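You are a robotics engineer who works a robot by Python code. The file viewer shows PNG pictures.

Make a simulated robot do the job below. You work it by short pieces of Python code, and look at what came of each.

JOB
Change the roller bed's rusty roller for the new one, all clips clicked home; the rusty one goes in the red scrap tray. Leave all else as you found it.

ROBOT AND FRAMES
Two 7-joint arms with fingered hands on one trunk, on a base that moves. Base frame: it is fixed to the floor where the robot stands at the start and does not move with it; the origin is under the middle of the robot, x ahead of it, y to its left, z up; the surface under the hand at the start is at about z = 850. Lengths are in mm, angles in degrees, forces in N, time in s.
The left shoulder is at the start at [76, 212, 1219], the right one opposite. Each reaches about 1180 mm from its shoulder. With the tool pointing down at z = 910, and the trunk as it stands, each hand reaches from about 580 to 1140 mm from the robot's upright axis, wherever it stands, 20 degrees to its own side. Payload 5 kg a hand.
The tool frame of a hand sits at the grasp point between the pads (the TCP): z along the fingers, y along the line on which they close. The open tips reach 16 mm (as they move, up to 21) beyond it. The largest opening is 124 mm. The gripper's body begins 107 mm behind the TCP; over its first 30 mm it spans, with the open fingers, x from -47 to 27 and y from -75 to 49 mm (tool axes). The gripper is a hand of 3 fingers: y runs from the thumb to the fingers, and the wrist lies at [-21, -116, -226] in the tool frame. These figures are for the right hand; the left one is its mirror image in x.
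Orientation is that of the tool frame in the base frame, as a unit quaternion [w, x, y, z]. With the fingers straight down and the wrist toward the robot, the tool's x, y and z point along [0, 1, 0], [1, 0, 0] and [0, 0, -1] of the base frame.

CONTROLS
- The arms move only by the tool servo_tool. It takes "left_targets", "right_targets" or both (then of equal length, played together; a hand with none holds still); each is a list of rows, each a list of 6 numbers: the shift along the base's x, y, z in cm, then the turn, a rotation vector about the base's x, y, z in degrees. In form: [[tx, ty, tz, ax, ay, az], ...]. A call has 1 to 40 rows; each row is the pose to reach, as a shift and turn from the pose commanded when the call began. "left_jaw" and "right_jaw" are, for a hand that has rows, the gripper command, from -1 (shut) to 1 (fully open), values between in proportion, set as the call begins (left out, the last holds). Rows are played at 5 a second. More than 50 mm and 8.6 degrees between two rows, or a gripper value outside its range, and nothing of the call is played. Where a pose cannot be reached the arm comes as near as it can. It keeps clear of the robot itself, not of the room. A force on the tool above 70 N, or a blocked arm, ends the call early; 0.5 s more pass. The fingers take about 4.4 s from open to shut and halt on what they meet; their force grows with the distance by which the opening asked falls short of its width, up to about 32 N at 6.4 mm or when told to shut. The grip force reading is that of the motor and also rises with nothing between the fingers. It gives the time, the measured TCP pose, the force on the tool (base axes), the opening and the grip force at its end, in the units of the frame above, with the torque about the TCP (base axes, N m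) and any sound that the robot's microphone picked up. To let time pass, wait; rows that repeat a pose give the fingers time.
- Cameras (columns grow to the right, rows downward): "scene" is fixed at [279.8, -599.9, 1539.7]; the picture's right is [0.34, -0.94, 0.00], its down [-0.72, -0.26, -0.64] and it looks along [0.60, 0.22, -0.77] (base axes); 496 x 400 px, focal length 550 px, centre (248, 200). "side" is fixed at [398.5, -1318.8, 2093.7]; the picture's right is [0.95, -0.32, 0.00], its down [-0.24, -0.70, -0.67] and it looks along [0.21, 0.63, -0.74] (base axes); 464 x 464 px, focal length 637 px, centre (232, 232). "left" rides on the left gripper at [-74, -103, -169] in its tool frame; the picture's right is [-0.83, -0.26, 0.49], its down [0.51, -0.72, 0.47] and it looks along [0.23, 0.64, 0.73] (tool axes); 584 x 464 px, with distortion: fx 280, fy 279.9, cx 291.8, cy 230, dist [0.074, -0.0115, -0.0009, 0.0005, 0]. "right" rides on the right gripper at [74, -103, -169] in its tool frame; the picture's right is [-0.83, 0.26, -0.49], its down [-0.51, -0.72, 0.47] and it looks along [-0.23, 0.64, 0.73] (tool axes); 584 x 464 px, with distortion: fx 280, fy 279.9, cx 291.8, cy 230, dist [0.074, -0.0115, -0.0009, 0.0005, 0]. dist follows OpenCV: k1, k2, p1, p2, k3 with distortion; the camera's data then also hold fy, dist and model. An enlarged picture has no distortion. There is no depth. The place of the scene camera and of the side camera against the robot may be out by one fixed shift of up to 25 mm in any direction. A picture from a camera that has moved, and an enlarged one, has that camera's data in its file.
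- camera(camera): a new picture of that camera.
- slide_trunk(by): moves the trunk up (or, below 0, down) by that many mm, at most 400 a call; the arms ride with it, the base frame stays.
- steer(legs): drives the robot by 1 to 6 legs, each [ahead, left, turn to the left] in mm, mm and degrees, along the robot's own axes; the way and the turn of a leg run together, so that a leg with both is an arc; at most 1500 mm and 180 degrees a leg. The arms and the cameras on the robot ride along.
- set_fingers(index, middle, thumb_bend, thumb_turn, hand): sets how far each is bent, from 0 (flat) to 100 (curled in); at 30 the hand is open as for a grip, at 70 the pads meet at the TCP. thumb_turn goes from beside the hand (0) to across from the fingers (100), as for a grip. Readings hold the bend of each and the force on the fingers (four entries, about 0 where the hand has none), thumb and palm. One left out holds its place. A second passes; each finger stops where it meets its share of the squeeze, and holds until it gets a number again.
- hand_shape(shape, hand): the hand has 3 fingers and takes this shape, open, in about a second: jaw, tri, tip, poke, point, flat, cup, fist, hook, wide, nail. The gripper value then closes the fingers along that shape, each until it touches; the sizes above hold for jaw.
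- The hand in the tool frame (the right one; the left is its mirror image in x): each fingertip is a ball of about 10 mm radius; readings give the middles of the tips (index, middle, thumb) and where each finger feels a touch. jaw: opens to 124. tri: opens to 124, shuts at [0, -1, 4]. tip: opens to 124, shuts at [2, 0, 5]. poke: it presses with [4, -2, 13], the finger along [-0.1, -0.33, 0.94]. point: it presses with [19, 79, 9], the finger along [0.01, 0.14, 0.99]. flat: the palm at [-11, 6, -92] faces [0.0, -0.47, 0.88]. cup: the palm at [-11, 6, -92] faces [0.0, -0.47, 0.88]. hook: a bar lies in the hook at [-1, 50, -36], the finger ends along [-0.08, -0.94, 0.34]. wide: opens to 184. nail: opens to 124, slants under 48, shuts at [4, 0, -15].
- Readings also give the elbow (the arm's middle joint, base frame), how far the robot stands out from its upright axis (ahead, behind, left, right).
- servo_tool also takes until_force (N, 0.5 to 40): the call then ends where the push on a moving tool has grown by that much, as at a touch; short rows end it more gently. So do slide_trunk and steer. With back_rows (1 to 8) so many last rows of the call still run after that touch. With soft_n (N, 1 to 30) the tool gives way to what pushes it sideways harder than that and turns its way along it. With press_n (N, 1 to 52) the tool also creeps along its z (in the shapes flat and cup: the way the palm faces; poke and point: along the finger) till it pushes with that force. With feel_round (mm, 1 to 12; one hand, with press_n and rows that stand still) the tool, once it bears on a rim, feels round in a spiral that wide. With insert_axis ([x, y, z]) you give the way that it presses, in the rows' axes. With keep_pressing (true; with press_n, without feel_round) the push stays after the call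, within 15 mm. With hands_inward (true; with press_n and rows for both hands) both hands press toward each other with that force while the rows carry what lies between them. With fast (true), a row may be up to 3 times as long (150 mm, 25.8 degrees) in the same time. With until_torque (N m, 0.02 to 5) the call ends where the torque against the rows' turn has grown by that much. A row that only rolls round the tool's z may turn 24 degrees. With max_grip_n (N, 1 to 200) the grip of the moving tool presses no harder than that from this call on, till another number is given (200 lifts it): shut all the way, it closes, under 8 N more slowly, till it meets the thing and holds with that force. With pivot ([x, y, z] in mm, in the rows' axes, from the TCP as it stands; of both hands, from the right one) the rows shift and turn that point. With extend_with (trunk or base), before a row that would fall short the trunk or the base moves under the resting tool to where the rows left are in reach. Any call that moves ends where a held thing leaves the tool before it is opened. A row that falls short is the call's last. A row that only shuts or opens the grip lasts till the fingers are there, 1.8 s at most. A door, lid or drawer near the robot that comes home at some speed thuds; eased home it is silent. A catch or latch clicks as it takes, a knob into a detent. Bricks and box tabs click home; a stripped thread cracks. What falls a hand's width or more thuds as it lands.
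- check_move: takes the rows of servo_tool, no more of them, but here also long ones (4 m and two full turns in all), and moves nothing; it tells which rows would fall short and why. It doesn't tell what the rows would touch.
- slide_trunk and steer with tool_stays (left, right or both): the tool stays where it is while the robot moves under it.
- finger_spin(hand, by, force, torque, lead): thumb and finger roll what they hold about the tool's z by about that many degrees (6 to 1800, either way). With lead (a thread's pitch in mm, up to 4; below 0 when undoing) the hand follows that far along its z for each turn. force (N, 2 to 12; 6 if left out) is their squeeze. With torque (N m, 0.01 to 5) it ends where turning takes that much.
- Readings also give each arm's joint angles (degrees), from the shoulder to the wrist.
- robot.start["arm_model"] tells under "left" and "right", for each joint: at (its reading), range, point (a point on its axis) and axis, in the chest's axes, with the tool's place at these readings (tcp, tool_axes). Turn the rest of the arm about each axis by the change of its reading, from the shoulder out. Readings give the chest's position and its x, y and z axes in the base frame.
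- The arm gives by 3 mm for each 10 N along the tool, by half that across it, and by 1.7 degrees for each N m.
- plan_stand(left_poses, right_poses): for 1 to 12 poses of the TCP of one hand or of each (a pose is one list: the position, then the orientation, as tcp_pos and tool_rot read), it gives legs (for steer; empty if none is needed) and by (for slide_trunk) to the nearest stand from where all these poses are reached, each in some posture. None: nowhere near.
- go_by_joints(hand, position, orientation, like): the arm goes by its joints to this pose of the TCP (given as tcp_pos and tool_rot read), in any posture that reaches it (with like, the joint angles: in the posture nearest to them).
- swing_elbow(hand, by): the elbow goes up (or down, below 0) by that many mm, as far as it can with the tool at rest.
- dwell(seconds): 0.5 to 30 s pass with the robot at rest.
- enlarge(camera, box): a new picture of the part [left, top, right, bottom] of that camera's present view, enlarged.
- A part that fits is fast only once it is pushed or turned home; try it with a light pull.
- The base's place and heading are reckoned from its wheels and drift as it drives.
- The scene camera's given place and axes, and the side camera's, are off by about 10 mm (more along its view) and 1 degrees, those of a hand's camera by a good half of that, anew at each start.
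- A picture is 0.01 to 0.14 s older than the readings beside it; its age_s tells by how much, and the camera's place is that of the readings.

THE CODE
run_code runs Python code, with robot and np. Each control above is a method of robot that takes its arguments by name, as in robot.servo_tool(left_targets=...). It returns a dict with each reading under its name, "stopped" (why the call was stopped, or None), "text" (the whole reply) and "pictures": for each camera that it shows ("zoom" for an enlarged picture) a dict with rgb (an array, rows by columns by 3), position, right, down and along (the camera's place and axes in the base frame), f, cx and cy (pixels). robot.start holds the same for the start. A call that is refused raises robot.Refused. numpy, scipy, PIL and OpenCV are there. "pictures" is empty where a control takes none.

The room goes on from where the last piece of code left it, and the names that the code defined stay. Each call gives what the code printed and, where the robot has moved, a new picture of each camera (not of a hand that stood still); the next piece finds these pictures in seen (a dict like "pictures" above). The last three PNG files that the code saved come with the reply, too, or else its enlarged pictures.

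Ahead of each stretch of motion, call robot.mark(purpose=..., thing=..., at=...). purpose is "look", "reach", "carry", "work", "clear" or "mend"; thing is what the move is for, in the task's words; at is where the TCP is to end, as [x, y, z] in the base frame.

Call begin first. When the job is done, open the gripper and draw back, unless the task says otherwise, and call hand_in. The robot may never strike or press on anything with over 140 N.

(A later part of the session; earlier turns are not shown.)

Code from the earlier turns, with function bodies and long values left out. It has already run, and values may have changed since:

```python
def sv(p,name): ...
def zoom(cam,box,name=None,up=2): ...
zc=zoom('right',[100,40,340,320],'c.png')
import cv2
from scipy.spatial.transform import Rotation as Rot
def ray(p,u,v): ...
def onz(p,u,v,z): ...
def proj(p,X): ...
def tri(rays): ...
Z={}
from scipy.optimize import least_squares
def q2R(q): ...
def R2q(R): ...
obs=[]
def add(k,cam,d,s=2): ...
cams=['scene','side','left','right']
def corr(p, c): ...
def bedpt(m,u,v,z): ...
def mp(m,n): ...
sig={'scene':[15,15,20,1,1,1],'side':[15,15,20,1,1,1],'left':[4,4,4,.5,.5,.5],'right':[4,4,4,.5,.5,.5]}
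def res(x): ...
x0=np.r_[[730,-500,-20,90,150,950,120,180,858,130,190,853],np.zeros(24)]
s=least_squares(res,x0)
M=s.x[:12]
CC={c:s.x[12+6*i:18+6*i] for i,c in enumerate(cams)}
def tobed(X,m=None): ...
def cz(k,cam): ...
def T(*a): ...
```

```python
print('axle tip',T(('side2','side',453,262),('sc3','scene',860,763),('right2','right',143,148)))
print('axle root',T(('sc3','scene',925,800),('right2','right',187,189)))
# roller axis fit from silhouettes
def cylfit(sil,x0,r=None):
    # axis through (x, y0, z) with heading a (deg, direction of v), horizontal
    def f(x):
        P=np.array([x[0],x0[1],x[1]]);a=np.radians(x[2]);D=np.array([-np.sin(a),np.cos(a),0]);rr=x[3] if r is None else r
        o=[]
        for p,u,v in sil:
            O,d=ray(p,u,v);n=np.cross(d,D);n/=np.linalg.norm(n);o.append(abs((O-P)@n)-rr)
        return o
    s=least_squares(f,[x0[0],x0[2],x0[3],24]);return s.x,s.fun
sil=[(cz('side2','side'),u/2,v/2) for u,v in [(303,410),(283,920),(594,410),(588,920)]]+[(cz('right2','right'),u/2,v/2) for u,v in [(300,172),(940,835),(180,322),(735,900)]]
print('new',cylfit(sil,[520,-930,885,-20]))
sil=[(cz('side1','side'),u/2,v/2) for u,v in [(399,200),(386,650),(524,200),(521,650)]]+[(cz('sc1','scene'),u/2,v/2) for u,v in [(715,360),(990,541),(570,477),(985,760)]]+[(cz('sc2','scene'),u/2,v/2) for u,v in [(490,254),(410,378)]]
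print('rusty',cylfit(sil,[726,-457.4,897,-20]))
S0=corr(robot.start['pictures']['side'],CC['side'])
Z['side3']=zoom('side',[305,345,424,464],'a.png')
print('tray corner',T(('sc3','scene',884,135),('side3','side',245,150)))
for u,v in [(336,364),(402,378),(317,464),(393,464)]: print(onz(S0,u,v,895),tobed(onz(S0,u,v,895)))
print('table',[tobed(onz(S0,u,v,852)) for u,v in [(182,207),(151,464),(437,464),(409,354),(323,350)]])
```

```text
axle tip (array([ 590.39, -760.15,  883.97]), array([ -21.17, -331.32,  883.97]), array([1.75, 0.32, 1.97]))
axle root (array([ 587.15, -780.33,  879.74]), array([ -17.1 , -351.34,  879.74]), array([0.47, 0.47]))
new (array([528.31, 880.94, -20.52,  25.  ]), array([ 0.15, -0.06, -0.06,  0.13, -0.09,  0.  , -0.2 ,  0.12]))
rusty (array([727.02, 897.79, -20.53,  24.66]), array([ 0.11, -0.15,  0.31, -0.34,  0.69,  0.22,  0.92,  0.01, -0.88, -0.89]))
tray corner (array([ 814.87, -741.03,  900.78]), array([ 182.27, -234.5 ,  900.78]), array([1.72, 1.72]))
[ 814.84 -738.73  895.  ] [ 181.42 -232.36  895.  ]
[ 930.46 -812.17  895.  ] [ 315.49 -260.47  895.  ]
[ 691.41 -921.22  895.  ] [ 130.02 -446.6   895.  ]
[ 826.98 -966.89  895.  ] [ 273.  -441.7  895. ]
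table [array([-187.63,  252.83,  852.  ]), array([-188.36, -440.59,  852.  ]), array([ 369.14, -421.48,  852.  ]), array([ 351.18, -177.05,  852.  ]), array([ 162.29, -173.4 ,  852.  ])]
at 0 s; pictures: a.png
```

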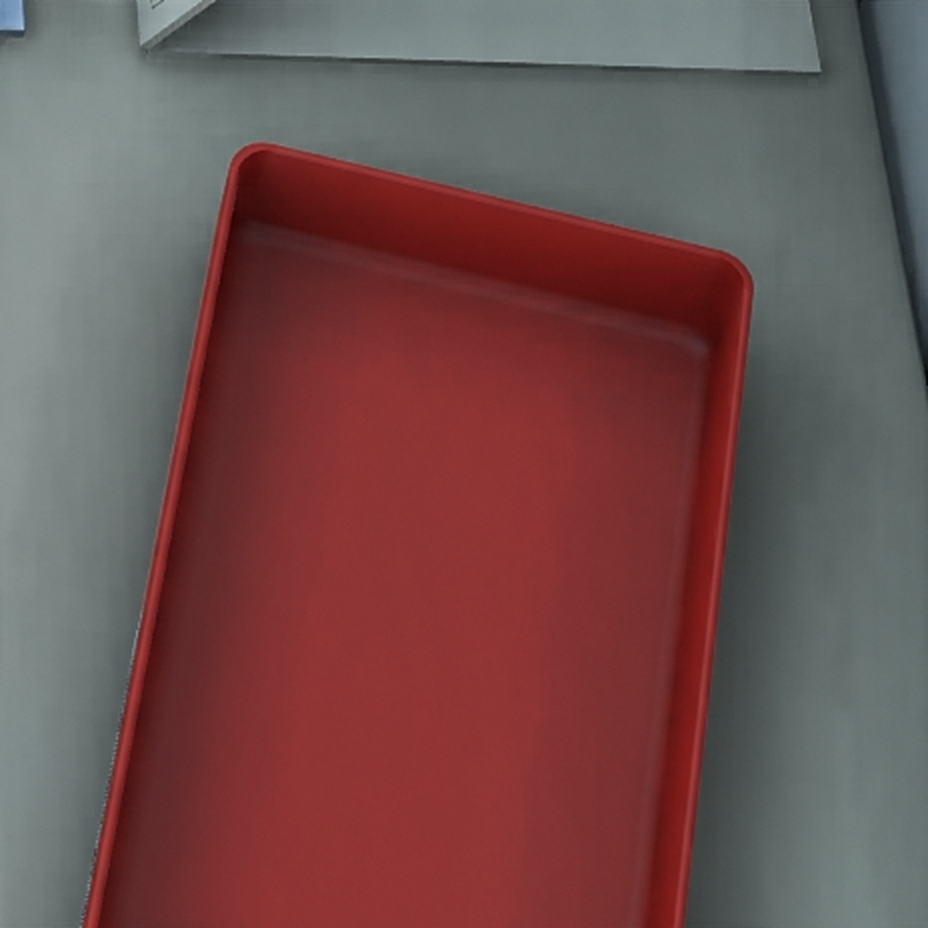

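```python
R0=np.array([[0,1,0],[1,0,0],[0,0,-1.]]).T
def Rz(a): return Rot.from_euler('z',a,degrees=True).as_matrix()
def Rt(yaw,pitch=0,roll=0):
    # yaw: heading of tool y ; pitch>0: fingers lean forward (toward tool y)
    return Rz(yaw)@Rot.from_euler('y',-pitch,degrees=True).as_matrix()@Rot.from_euler('x',roll,degrees=True).as_matrix()@R0
def pose(p,R): return [float(a) for a in list(p)+R2q(R)]
last=robot.start
def cur(h): return np.array(last[h+'_tcp_pos'],float),q2R(last[h+'_tool_rot'])
def row(p0,R0_,p,R): return [float(a) for a in list((np.array(p)-p0)/10)+list(np.degrees(Rot.from_matrix(R@R0_.T).as_rotvec()))]
def chk(h,ps):
    p0,Rr=cur(h)
    r=robot.check_move(**{h+'_targets':[row(p0,Rr,p,R) for p,R in ps]}); return r['text']
A=-20.55
tests={'Rclip':(bedpt(M,0,-141,937),Rt(A)),'Rclip90':(bedpt(M,0,-141,937),Rt(A+90)),'roller':(bedpt(M,0,0,900),Rt(A)),'tray':([779,-917,885],Rt(-33)),'trayhi':([779,-917,980],Rt(-33)),'new':(bedpt(M,-20,-480,883),Rt(A))}
for k,(p,R) in tests.items():
    print(k,chk('right',[(p,R)]))
    print('   ',robot.plan_stand(right_poses=[pose(p,R)])['text'])
for k,(p,R) in {'Lclip':(bedpt(M,0,141,937),Rt(A)),'Lclip90':(bedpt(M,0,141,937),Rt(A-90))}.items():
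    print(k,chk('left',[(p,R)]))
    print('   ',robot.plan_stand(left_poses=[pose(p,R)])['text'])
```

```text
Rclip every row is in reach
right fingertips at the last pose, as now bent (base frame): [[746.0, -606.0, 933.0], [739.0, -630.0, 932.0], [609.0, -564.0, 935.0]]
    legs: []
by: 0.0
Rclip90 every row is in reach
right fingertips at the last pose, as now bent (base frame): [[693.0, -520.0, 933.0], [717.0, -528.0, 932.0], [652.0, -657.0, 935.0]]
    legs: [[75.0, 0.0, 0.0]]
by: 0.0
roller every row is in reach
right fingertips at the last pose, as now bent (base frame): [[796.0, -474.0, 896.0], [788.0, -498.0, 895.0], [659.0, -432.0, 898.0]]
    legs: []
by: 0.0
tray every row is in reach
right fingertips at the last pose, as now bent (base frame): [[843.0, -948.0, 881.0], [830.0, -970.0, 880.0], [718.0, -878.0, 883.0]]
    legs: [[75.0, -150.0, 0.0]]
by: 0.0
trayhi every row is in reach
right fingertips at the last pose, as now bent (base frame): [[843.0, -948.0, 976.0], [830.0, -970.0, 975.0], [718.0, -878.0, 978.0]]
    legs: [[75.0, -150.0, 0.0]]
by: 0.0
new every row is in reach
right fingertips at the last pose, as now bent (base frame): [[609.0, -917.0, 879.0], [601.0, -940.0, 878.0], [472.0, -875.0, 881.0]]
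    legs: [[0.0, -75.0, 0.0]]
by: 0.0
Lclip every row is in reach
left fingertips at the last pose, as now bent (base frame): [[839.0, -357.0, 933.0], [848.0, -334.0, 932.0], [709.0, -299.0, 935.0]]
    legs: [[75.0, 0.0, 0.0]]
by: 0.0
Lclip90 every row is in reach
left fingertips at the last pose, as now bent (base frame): [[743.0, -388.0, 933.0], [766.0, -396.0, 932.0], [801.0, -257.0, 935.0]]
    legs: [[150.0, -75.0, 0.0]]
by: 0.0
at 0 s; pictures: scene, side
```

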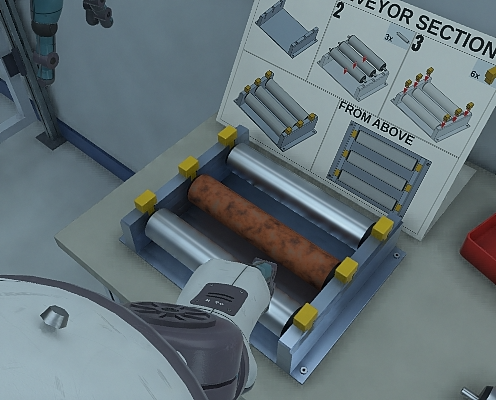

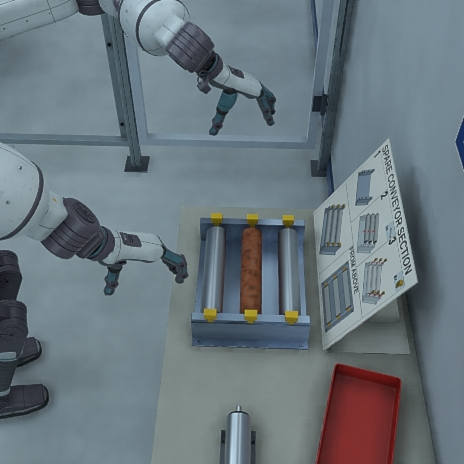

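```python
from scipy.spatial.transform import Slerp
cmd={h:cur(h) for h in ('left','right')}
log=[]
def show(r,hs=('left','right')):
    print('t',r['t'],'stopped',r['stopped'])
    for h in hs:
        if h+'_tcp_pos' not in r: continue
        R=q2R(r[h+'_tool_rot']); e=np.degrees(Rot.from_matrix(Rz(-A)@R@R0.T).as_rotvec())
        print(h,'pos',np.array(r[h+'_tcp_pos']),'bed',tobed(r[h+'_tcp_pos']),'rot',e,'F(bed)',Rz(-A)@np.array(r[h+'_force']),'T',Rz(-A)@np.array(r[h+'_torque']),'w',r[h+'_gripper_width'],'gf',r[h+'_finger_force'],r[h+'_finger forces'],'tips',r[h+'_fingertips'])
    std=('t:','left_tcp','left_tool','left_force:','left_torque','left_gripper','left_finger_force','left_shape','left_bend','left_finger forces','left_fingertips','left_joint','left_elbow','stands','chest axes')
    for l in r['text'].split('\n'):
        if not l.replace('right_','left_').startswith(std): print('  |',l)
def path(start,wps,vmax=35,wmax=6,blend=25,nmin=3):
    # smooth path through waypoints [(p,R)], corners rounded, eased ends
    P=[np.array(start[0],float)]+[np.array(w[0],float) for w in wps]; Rs=[start[1]]+[w[1] for w in wps]
    seg=[max(np.linalg.norm(P[i+1]-P[i]),np.degrees(Rot.from_matrix(Rs[i+1]@Rs[i].T).magnitude())*vmax/wmax,1e-3) for i in range(len(P)-1)]
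    S=np.r_[0,np.cumsum(seg)]; sl=Slerp(S,Rot.from_matrix(Rs)); P=np.array(P)
    lin=lambda s:np.array([np.interp(s,S,P[:,k]) for k in range(3)])
    def at(s):
        for i in range(1,len(S)-1):
            b=min(blend,seg[i-1]/2,seg[i]/2)
            if abs(s-S[i])<b:
                t=(s-S[i]+b)/(2*b); return (1-t)**2*lin(S[i]-b)+2*t*(1-t)*P[i]+t*t*lin(S[i]+b)
        return lin(s)
    n=nmin
    while True:
        w=np.array([min(1,(i+1)/3,(n-i)/3) for i in range(n)])
        if S[-1]*w.max()/w.sum()<=vmax: break
        n+=1
    ss=np.minimum(np.cumsum(w)/w.sum()*S[-1],S[-1])
    return [(at(s),sl(s).as_matrix()) for s in ss]
def go(left=None,right=None,vmax=35,wmax=6,blend=25,nmin=3,hold=0,quiet=False,**kw):
    global last
    W={h:w for h,w in (('left',left),('right',right)) if w is not None}
    n=max(len(path(cmd[h],w,vmax,wmax,blend,nmin)) for h,w in W.items())
    a={}
    for h,w in W.items():
        ps=path(cmd[h],w,vmax,wmax,blend,n); ps+= [ps[-1]]*hold
        a[h+'_targets']=[row(*cmd[h],p,R) for p,R in ps]
    r=robot.servo_tool(**a,**kw); last=r; log.append(r)
    for h,w in W.items():
        cmd[h]=(np.array(w[-1][0],float),w[-1][1]) if (r['stopped'] is None and 'press_n' not in kw and 'soft_n' not in kw) else cur(h)
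    if not quiet: show(r,tuple(W))
    return r
jaw=lambda w: w/124*2-1
pl=bedpt(M,0,141.2,985); pr=bedpt(M,0,-141.2,985)
robot.mark(purpose='reach',thing="the rusty roller's two clips",at=[float(a) for a in bedpt(M,0,-141.2,938)])
r=robot.hand_shape(shape='tip',hand='right')
r=robot.hand_shape(shape='tip',hand='left'); last=r; show(r)
r=go(left=[(pl,Rt(A))],right=[(pr,Rt(A))],left_jaw=jaw(54),right_jaw=jaw(54),vmax=28)
```

```text
t 1.8 stopped None
left pos [ 808.5 -159.3 1088.1] bed [ -28.2   307.86 1088.1 ] rot [ 0.07  0.09 20.47] F(bed) [-1.26 -0.05  0.6 ] T [ 0.02 -0.02  0.02] w 118.8 gf 0.1 [0.0, 0.0, 0.0, 0.0, 0.1, 0.0] tips [[-1.4, 66.7, 3.7], [12.6, -3.8, -51.6], [0.2, -72.4, 1.8]]
right pos [ 474.1 -506.1 1030.7] bed [-219.34 -134.36 1030.7 ] rot [ 0.09 -0.07 20.55] F(bed) [ 0.08  0.35 -0.6 ] T [ 0.01 -0.02 -0.02] w 119.0 gf 0.0 [0.0, 0.0, 0.0, 0.0, 0.0, 0.1] tips [[0.8, 66.9, 4.0], [-13.1, -3.5, -56.8], [-0.1, -71.9, 1.7]]
  | trunk travel left (down, up): [-414.0, 150.0]
  | robot x, y, heading: [-1.6, -2.5, -0.1]
  | chest position: [58.2, -1.0, 1227.7]
t 4.5 stopped None
left pos [ 775.4 -324.8  985. ] bed [ -1.01 141.28 985.  ] rot [-0.07 -0.09  0.09] F(bed) [-0.06 -0.13 -1.  ] T [-0.02 -0.02  0.03] w 54.6 gf 0.1 [0.1, 0.0, 0.1, 0.0, 0.1, 0.0] tips [[-0.8, 36.8, 4.9], [12.5, -3.8, -56.1], [0.4, -37.3, 2.9]]
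right pos [ 677.2 -590.7  985. ] bed [   0.53 -142.17  985.  ] rot [0.13 0.19 0.03] F(bed) [0.11 0.57 0.3 ] T [-0.06  0.01 -0.01] w 54.0 gf 0.1 [0.0, 0.0, 0.0, 0.1, 0.0, 0.0] tips [[0.6, 37.0, 5.3], [-13.3, -3.6, -56.3], [0.4, -38.4, 3.5]]
  | left joints allow a turn about the tool's z of: [110.0, -70.0]
  | right joints allow a turn about the tool's z of: [160.0, -360.0]
  | trunk travel left (down, up): [-414.0, 150.0]
  | robot x, y, heading: [-1.7, -2.6, -0.1]
  | chest position: [57.5, -0.4, 1230.3]
at 4 s; pictures: scene, right, left, side
```

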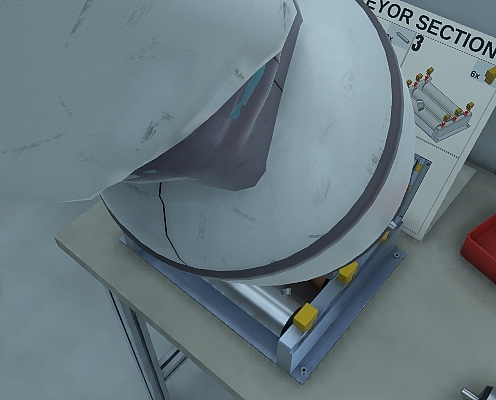

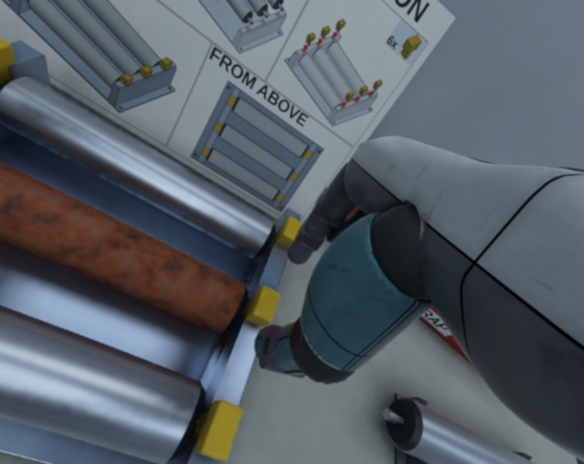

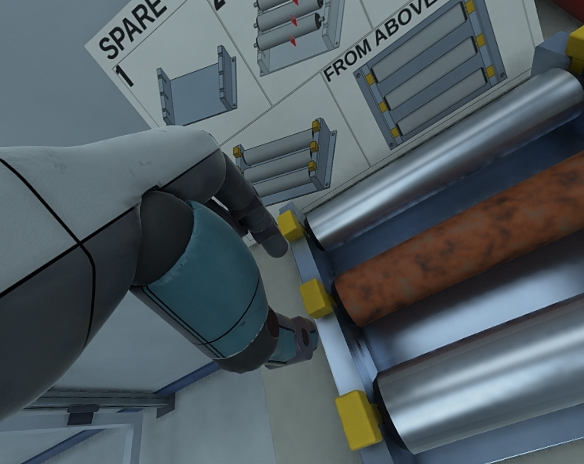

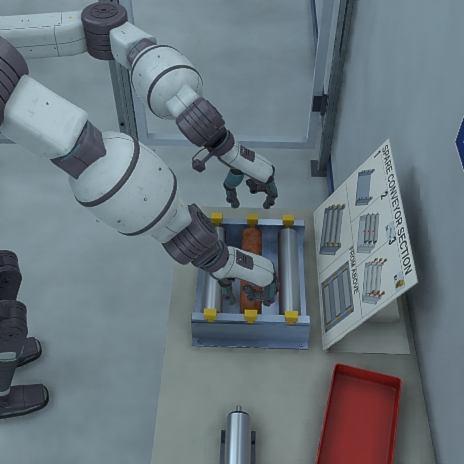

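```python
H1=last
Z['left3']=zoom('left',[230,200,420,460],'a.png')
Z['right3']=zoom('right',[170,205,350,464],'b.png')
Z['side4']=zoom('side',[180,175,330,335],'c.png')
for k in ('left3','right3','side4'): print(k,{a:b for a,b in Z[k].items() if a!='rgb'})
def tipsW(r,h): return np.array(r[h+'_tcp_pos'])+np.array(r[h+'_fingertips'])@q2R(r[h+'_tool_rot']).T
for k,cam,h in (('left3','left','left'),('right3','right','right'),('side4','side','left'),('side4','side','right')):
    print(k,h,2*proj(cz(k,cam),tipsW(H1,h)).ravel(),2*proj(Z[k],tipsW(H1,h)).ravel())
```

```text
left3 {'position': array([ 652.1, -357.3, 1153.6]), 'right': array([-0.54, -0.69, -0.49]), 'down': array([-0.5 ,  0.73, -0.47]), 'along': array([ 0.68, -0.01, -0.73]), 'f': 515.3, 'cx': 232.4, 'cy': 55.0, 'age_s': 0.124}
right3 {'position': array([ 606.5, -484.4, 1153.1]), 'right': array([-0.04, -0.87,  0.49]), 'down': array([-0.86, -0.22, -0.47]), 'along': array([ 0.51, -0.44, -0.73]), 'f': 518.0, 'cx': 349.5, 'cy': 46.1, 'age_s': 0.092}
side4 {'position': array([  398.5, -1318.8,  2093.7]), 'right': array([ 0.95, -0.32,  0.  ]), 'down': array([-0.24, -0.7 , -0.67]), 'along': array([ 0.21,  0.63, -0.74]), 'f': 1848.5, 'cx': 165.3, 'cy': 165.3, 'age_s': 0.093}
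left3 left [418.01 161.33 209.8  230.4  504.15 475.22] [411.84 186.28 202.21 262.55 495.3  501.5 ]
right3 right [730.72 164.94 939.63 240.   638.09 487.38] [757.21 166.94 976.17 244.23 668.33 488.49]
side4 left [538.68 180.98 443.87  50.08 359.41 171.59] [522.52 227.66 428.05  97.82 344.47 217.94]
side4 right [545.65 743.99 437.35 671.43 337.81 735.51] [525.18 788.76 416.58 716.74 318.63 779.81]
at 4 s; pictures: a.png, b.png, c.png
```

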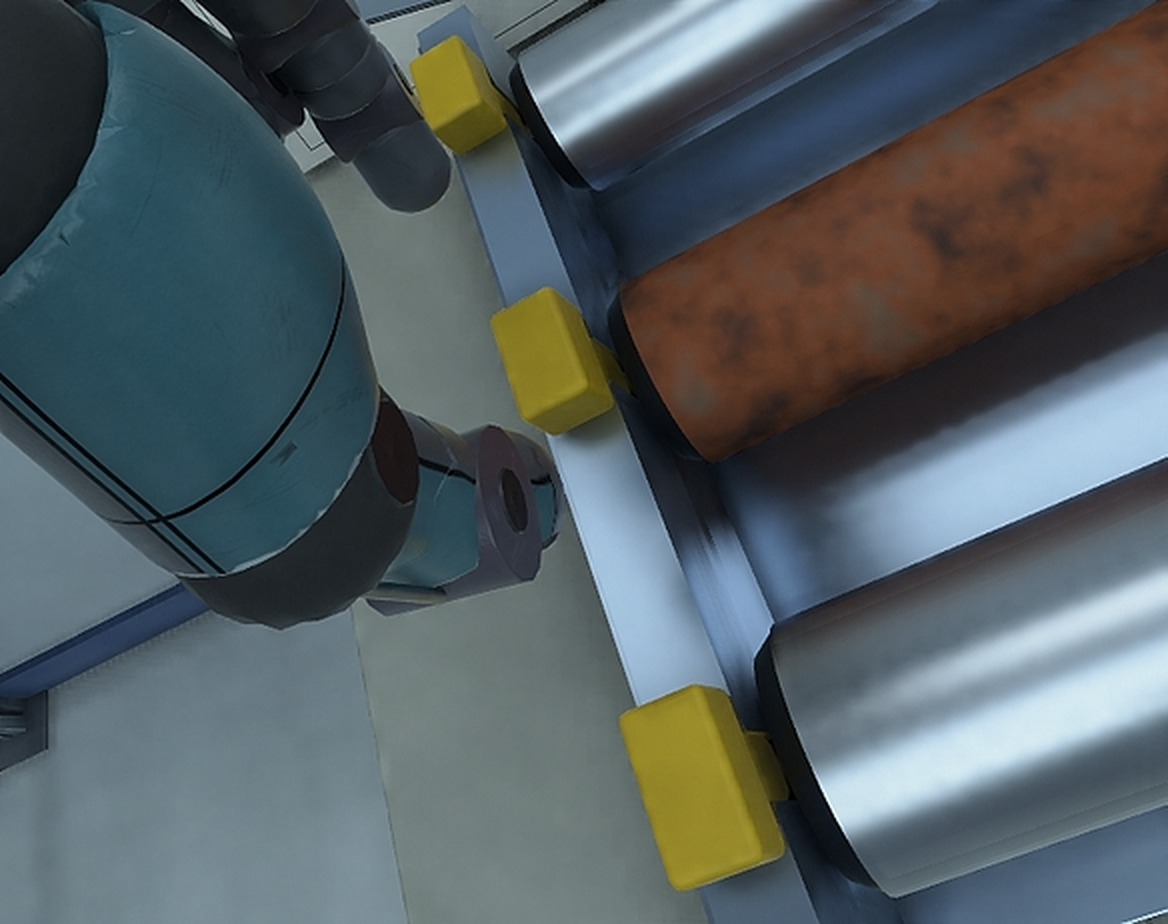

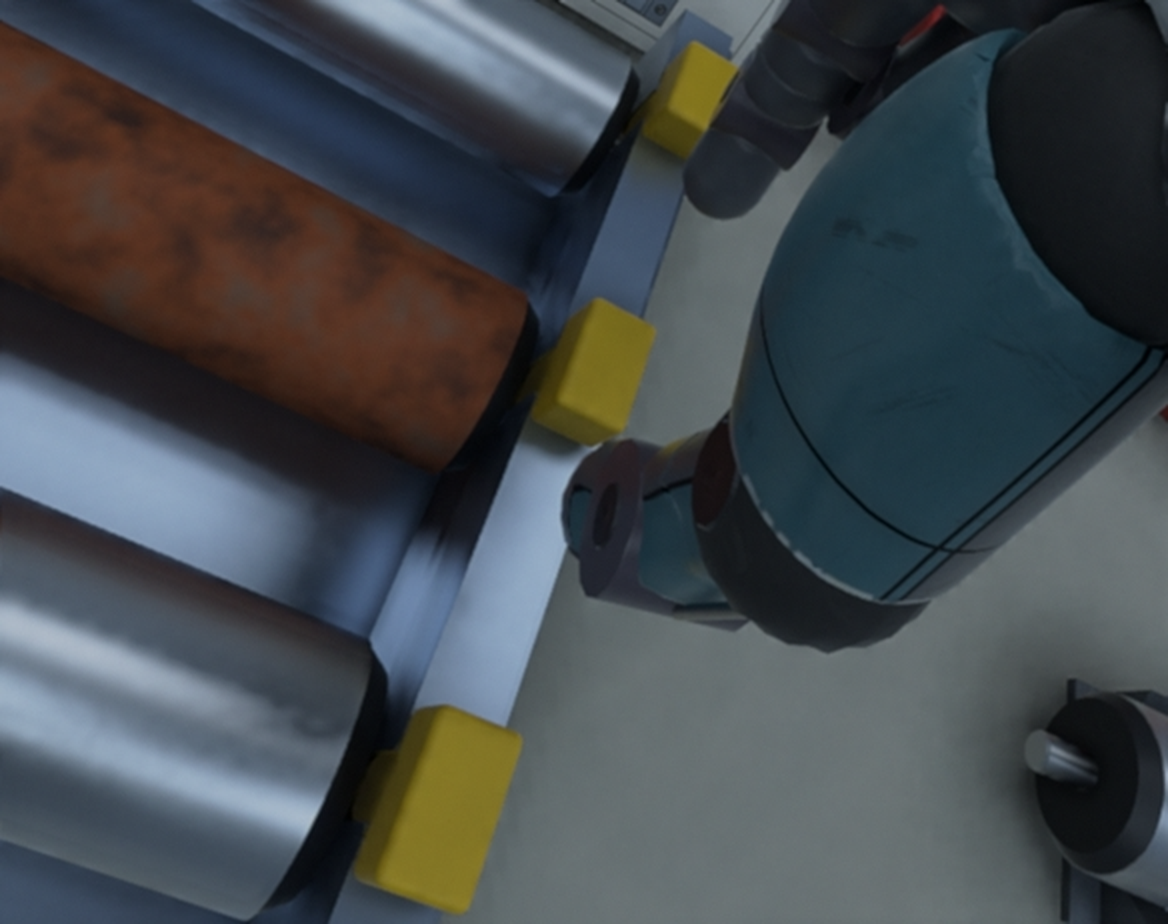

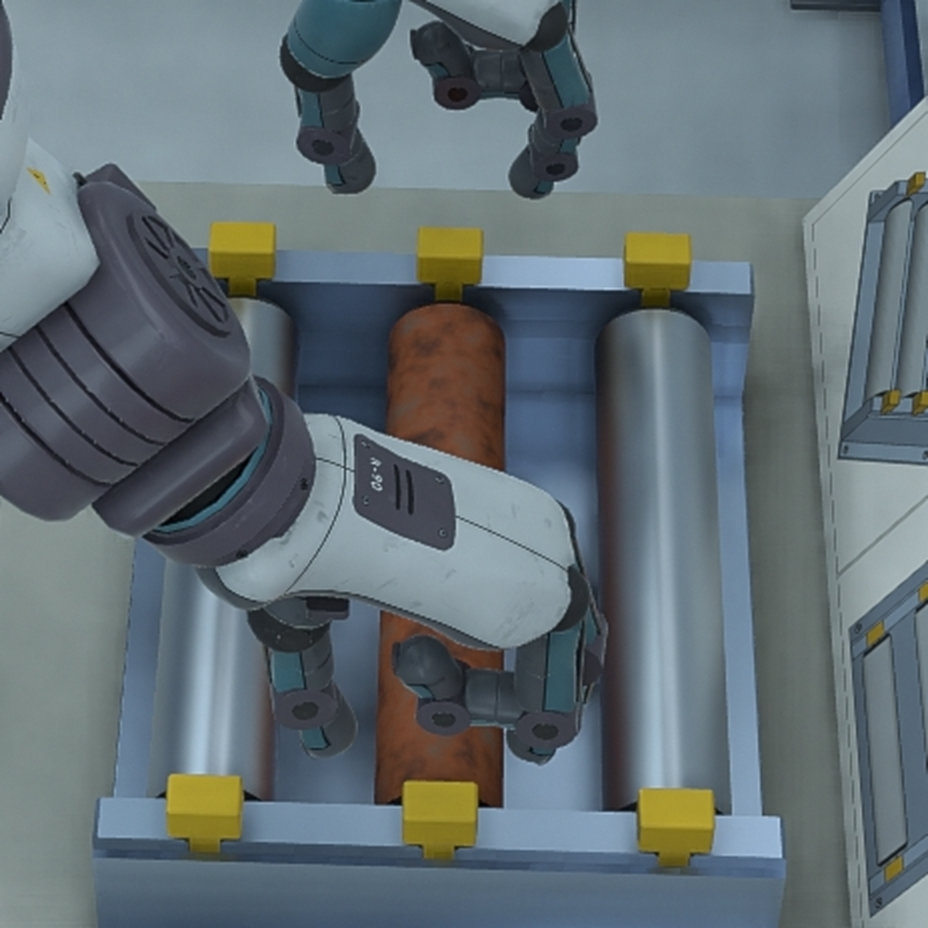

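```python
def addc(k,cam,i,j,pts):
    add(k,cam,{('k',(i,a),(j,b)):uv for (a,b),uv in zip([(1,1),(1,-1),(-1,-1),(-1,1)],pts) if uv})
addc('left3','left',-1,1,[(617,713),(698,682),(753,868),(675,893)])
addc('left3','left',0,1,[(489,316),(548,285),(586,392),(523,420)])
addc('left3','left',1,1,[(407,63),(457,34),(482,103),(431,130)])
addc('right3','right',-1,-1,[(444,704),(524,733),(465,916),(386,890)])
addc('right3','right',0,-1,[(598,296),(657,326),(623,431),(558,402)])
addc('right3','right',1,-1,[(692,41),(740,67),None,(664,108)])
fixed=[]
tl=tipsW(H1,'left');tr=tipsW(H1,'right')
fixed+=[('left3','left',tl[0],(409,170)),('right3','right',tr[0],(725,177)),('side4','side',tl[0],(531,176)),('side4','side',tl[2],(351,169)),('side4','side',tr[0],(533,740)),('side4','side',tr[2],(330,731))]
def mp(m,n):
    t,i,j=n
    if t=='c': return bedpt(m,i*m[3],j*m[4],m[5])
    if t=='k': return bedpt(m,i[0]*m[3]+i[1]*m[12],j[0]*m[4]+j[1]*m[13],m[5])
    if t=='b': return bedpt(m,i*m[6],j*m[7],m[8])
    if t=='p': return bedpt(m,i*m[9],j*m[10],m[11])
views=['left1','right1','left3','right3']
def res(x):
    m=x[:14];r=[]
    C={c:x[14+6*i:20+6*i] for i,c in enumerate(cams)}
    V={c:x[38+6*i:44+6*i] for i,c in enumerate(views)}
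    P={}
    def g(k,cam):
        if k not in P: P[k]=corr(Z[k],C[cam]+V.get(k,0))
        return P[k]
    for k,cam,n,uv in obs: r+=list((proj(g(k,cam),mp(m,n))[0]-uv)/0.7)
    for k,cam,X,uv in fixed: r+=list((proj(g(k,cam),X)[0]-np.array(uv)/2)/1.2)
    for c in cams: r+=list(C[c]/sig[c])
    for c in views: r+=list(V[c]/[.3,.3,.3,.08,.08,.08])
    return np.array(r)
x0=np.r_[M[:12],14,8.75,np.concatenate([CC[c] for c in cams]),np.zeros(6*len(views))]
s=least_squares(res,x0); print(s.x[:14]); print(s.x[14:].reshape(-1,6)); print(s.cost, np.abs(s.fun).max())
print(np.sqrt(np.diag(np.linalg.inv(s.jac.T@s.jac)))[:38])
M=s.x[:14]; CC={c:s.x[14+6*i:20+6*i] for i,c in enumerate(cams)}
for j in (1,-1): print(mp(M,('c',0,j)))
```

```text
[ 729.3  -460.08  -20.59   87.64  141.14  940.33  114.58  165.44  859.66  128.78  173.86  855.72   13.84    8.03]
[[ 4.35  2.24 -0.2  -0.24 -0.14  0.3 ]
 [-5.09  5.57  9.56 -0.55  0.08  0.15]
 [-1.28  2.12  4.39 -0.36  0.34 -0.58]
 [ 5.8  -2.13  2.48 -0.2   0.38  0.61]
 [ 0.04  0.09 -0.03 -0.02  0.06  0.04]
 [ 0.09  0.11 -0.08 -0.05  0.01 -0.02]
 [-0.05 -0.08  0.05  0.01 -0.05 -0.05]
 [-0.06 -0.13  0.09  0.04 -0.    0.03]]
70.93023977562487 4.144412385463576
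[0.45 0.35 0.1  0.24 0.28 0.68 0.36 0.41 0.9  0.35 0.4  0.84 0.07 0.07 2.07 2.13 1.5  0.15 0.15 0.1  4.23 4.41 3.37 0.17 0.17 0.12 0.95 0.81 0.84 0.16 0.17
 0.14 0.92 0.92 0.79 0.16 0.16 0.14]
[ 778.93 -327.96  940.33]
[ 679.66 -592.2   940.33]
at 4 s; pictures: none, as the robot has not moved
```

```python
A=-20.57
# offsets: measured minus commanded
off={h:cur(h)[0]-cmd[h][0] for h in cmd}; print(off)
gl=bedpt(M,0.3,141.1,940.0); gr=bedpt(M,0.6,-141.6,940.0)
robot.mark(purpose='reach',thing="the rusty roller's two clips",at=[float(a) for a in gr])
r=go(left=[(gl,Rt(A))],right=[(gr,Rt(A))],left_jaw=jaw(42),right_jaw=jaw(42),vmax=12,until_force=4)
Z['left4']=zoom('left',[220,210,360,380],'a.png')
Z['right4']=zoom('right',[224,210,364,380],'b.png')
Z['side5']=zoom('side',[195,195,315,335],'c.png')
```

```text
{'left': array([-0.91,  0.43,  0.  ]), 'right': array([ 0.16, -1.09,  0.  ])}
t 6.9 stopped None
left pos [ 778.5 -327.1  941. ] bed [ -0.71 141.79 941.  ] rot [-0.22 -0.12  0.11] F(bed) [-0.66  0.61  0.9 ] T [0.04 0.04 0.  ] w 42.6 gf 0.1 [0.0, 0.1, 0.0, 0.1, 0.1, 0.1] tips [[-2.1, 29.7, 4.7], [13.3, -4.2, -56.9], [0.8, -31.9, 2.6]]
right pos [ 679.3 -593.   940.2] bed [  -0.06 -142.01  940.2 ] rot [0.04 0.25 0.05] F(bed) [-0.46  0.36 -0.1 ] T [ 0.04 -0.02  0.01] w 42.4 gf 0.0 [0.0, 0.0, 0.1, 0.0, 0.1, 0.0] tips [[0.1, 30.3, 4.8], [-12.8, -4.0, -57.7], [0.9, -30.9, 3.4]]
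  | left joints allow a turn about the tool's z of: [110.0, -70.0]
  | right joints allow a turn about the tool's z of: [160.0, -360.0]
  | trunk travel left (down, up): [-414.0, 150.0]
  | robot x, y, heading: [-1.6, -2.5, -0.1]
  | chest position: [58.0, 0.3, 1229.2]
at 7 s; pictures: scene, right, left, side, a.png, b.png, c.png
```

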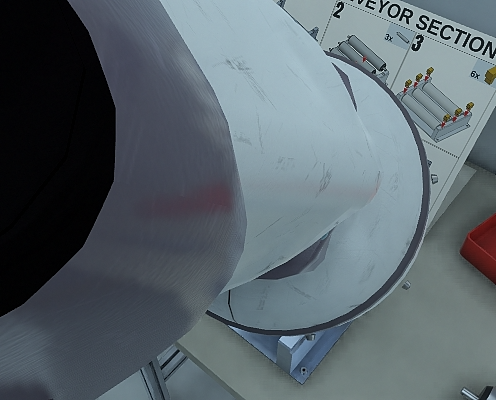

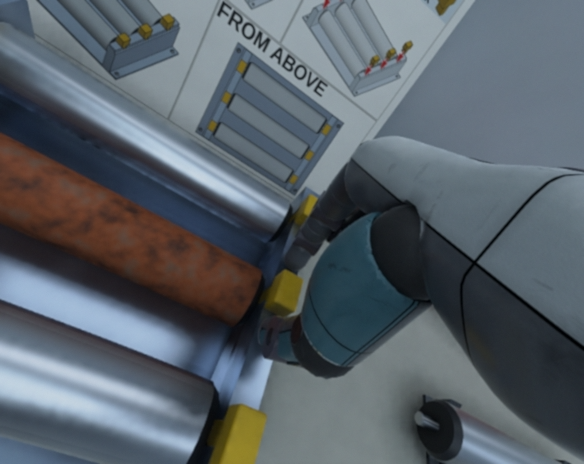

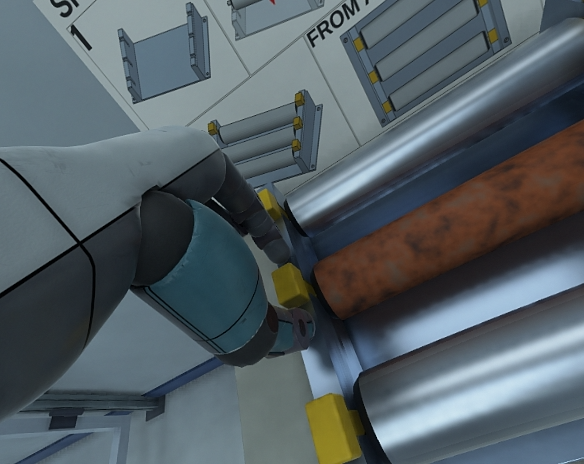

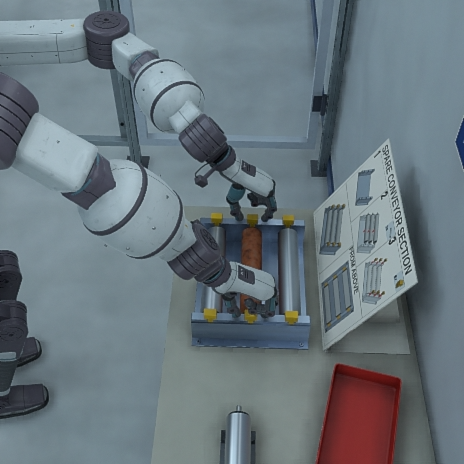

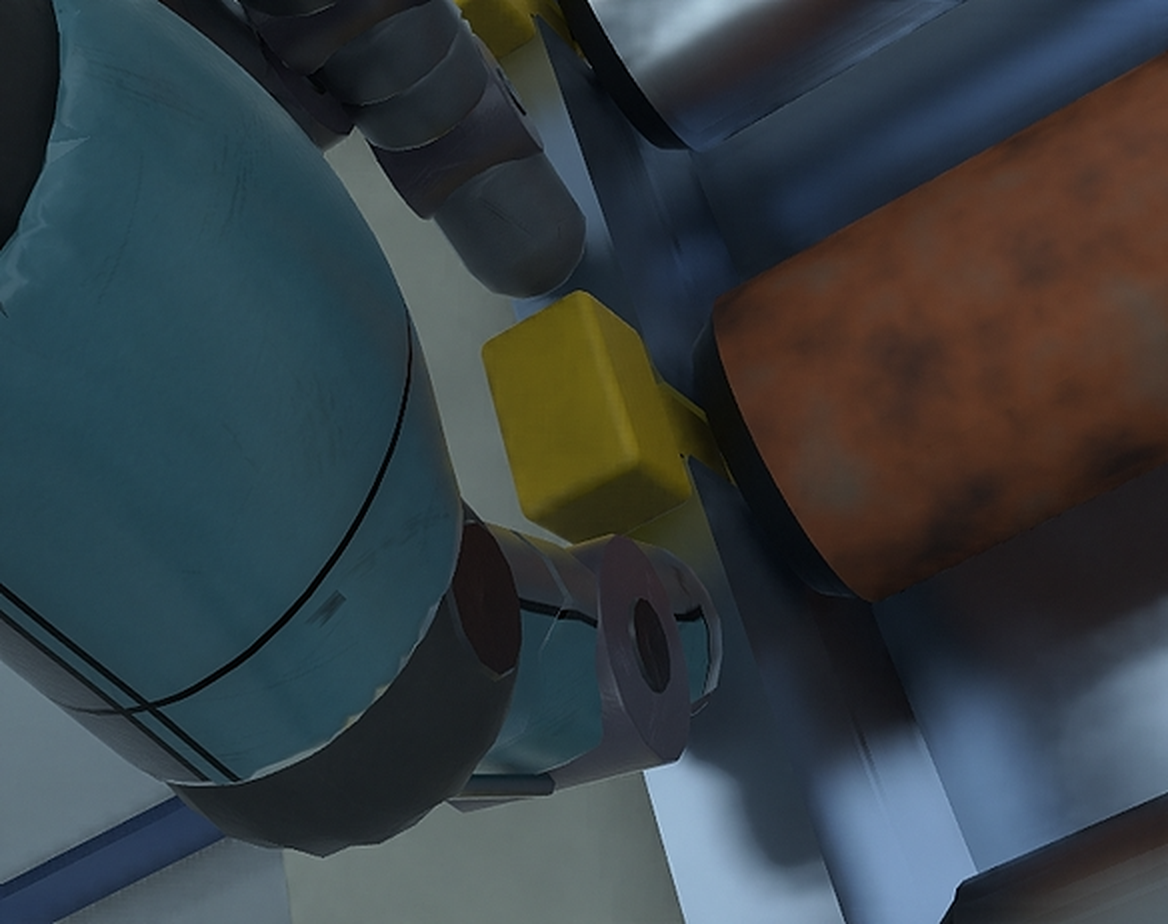

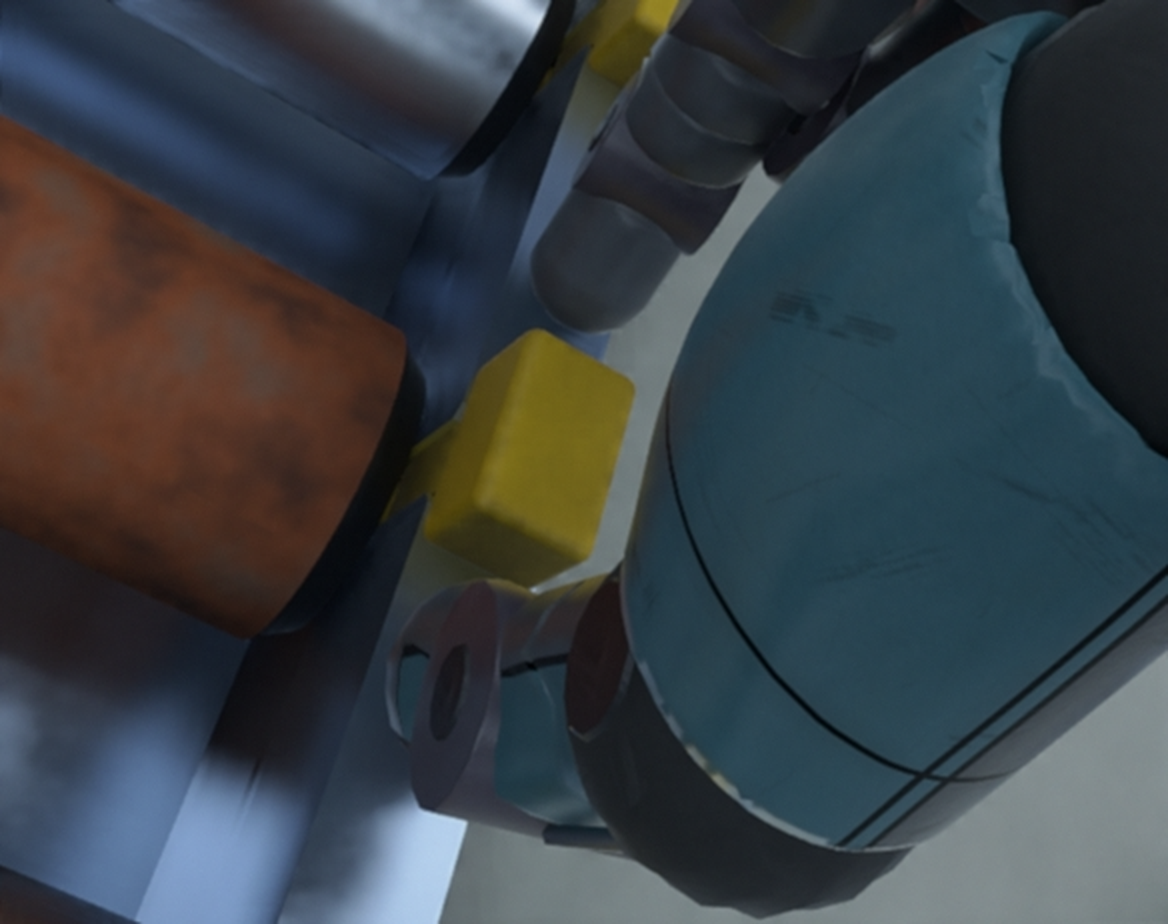

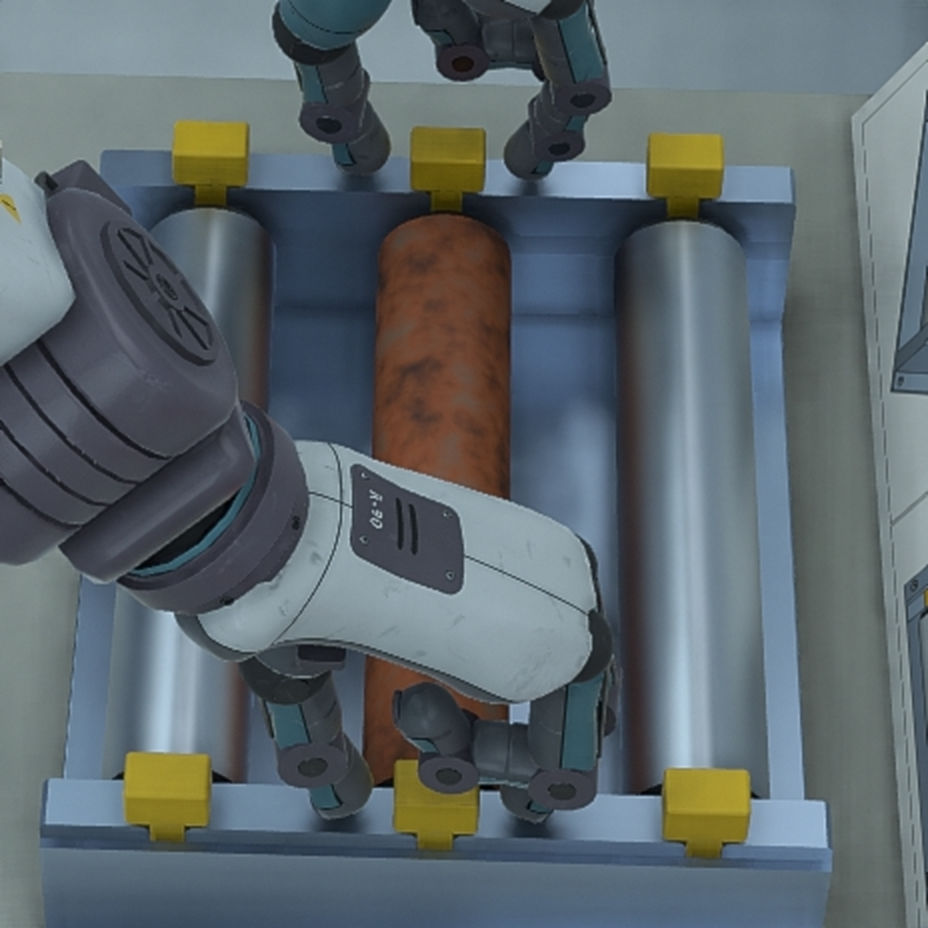

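```python
gl=bedpt(M,1.6,141.0,938.3); gr=bedpt(M,1.0,-141.0,939.1)
r=go(left=[(gl,Rt(A))],right=[(gr,Rt(A))],left_jaw=-1,right_jaw=-1,nmin=2,hold=5)
G0=r
Z['left5']=zoom('left',[220,210,360,380],'a.png')
Z['right5']=zoom('right',[224,210,364,380],'b.png')
Z['side6']=zoom('side',[195,195,315,335],'c.png')
```

```text
t 8.8 stopped None
left pos [ 779.2 -327.   938.4] bed [ -0.09 142.13 938.4 ] rot [-0.25  0.04  0.21] F(bed) [ 0.2  -0.25 -0.4 ] T [0.02 0.01 0.03] w 24.0 gf 32.1 [27.9, 0.1, 0.0, 0.0, 28.7, 0.1] tips [[-2.4, 19.0, 4.7], [12.4, -3.5, -65.0], [-0.1, -21.7, 3.0]]
right pos [ 681.5 -593.   938.5] bed [   2.   -141.24  938.5 ] rot [0.07 0.09 0.05] F(bed) [-0.26  0.12 -0.2 ] T [ 0.   -0.06 -0.03] w 20.2 gf 31.7 [30.7, 0.0, 0.0, 0.0, 30.5, 0.0] tips [[1.7, 20.6, 4.0], [-13.2, -4.6, -65.2], [-1.1, -20.7, 3.8]]
  | left_mean force: [-0.19, 0.4, 0.45]
  | left_touch: [[-1.3, 12.8, 3.0], -, [0.0, -15.0, 3.8]]
  | right_mean force: [0.61, -0.28, 0.19]
  | right_touch: [[1.7, 13.3, 5.0], -, [-1.5, -14.0, 2.4]]
  | left joints allow a turn about the tool's z of: [110.0, -70.0]
  | right joints allow a turn about the tool's z of: [160.0, -360.0]
  | trunk travel left (down, up): [-414.0, 150.0]
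  | robot x, y, heading: [-1.6, -2.5, -0.1]
  | chest position: [58.1, 0.4, 1229.1]
  | heard: pop
at 9 s; pictures: scene, right, left, side, a.png, b.png, c.png
```

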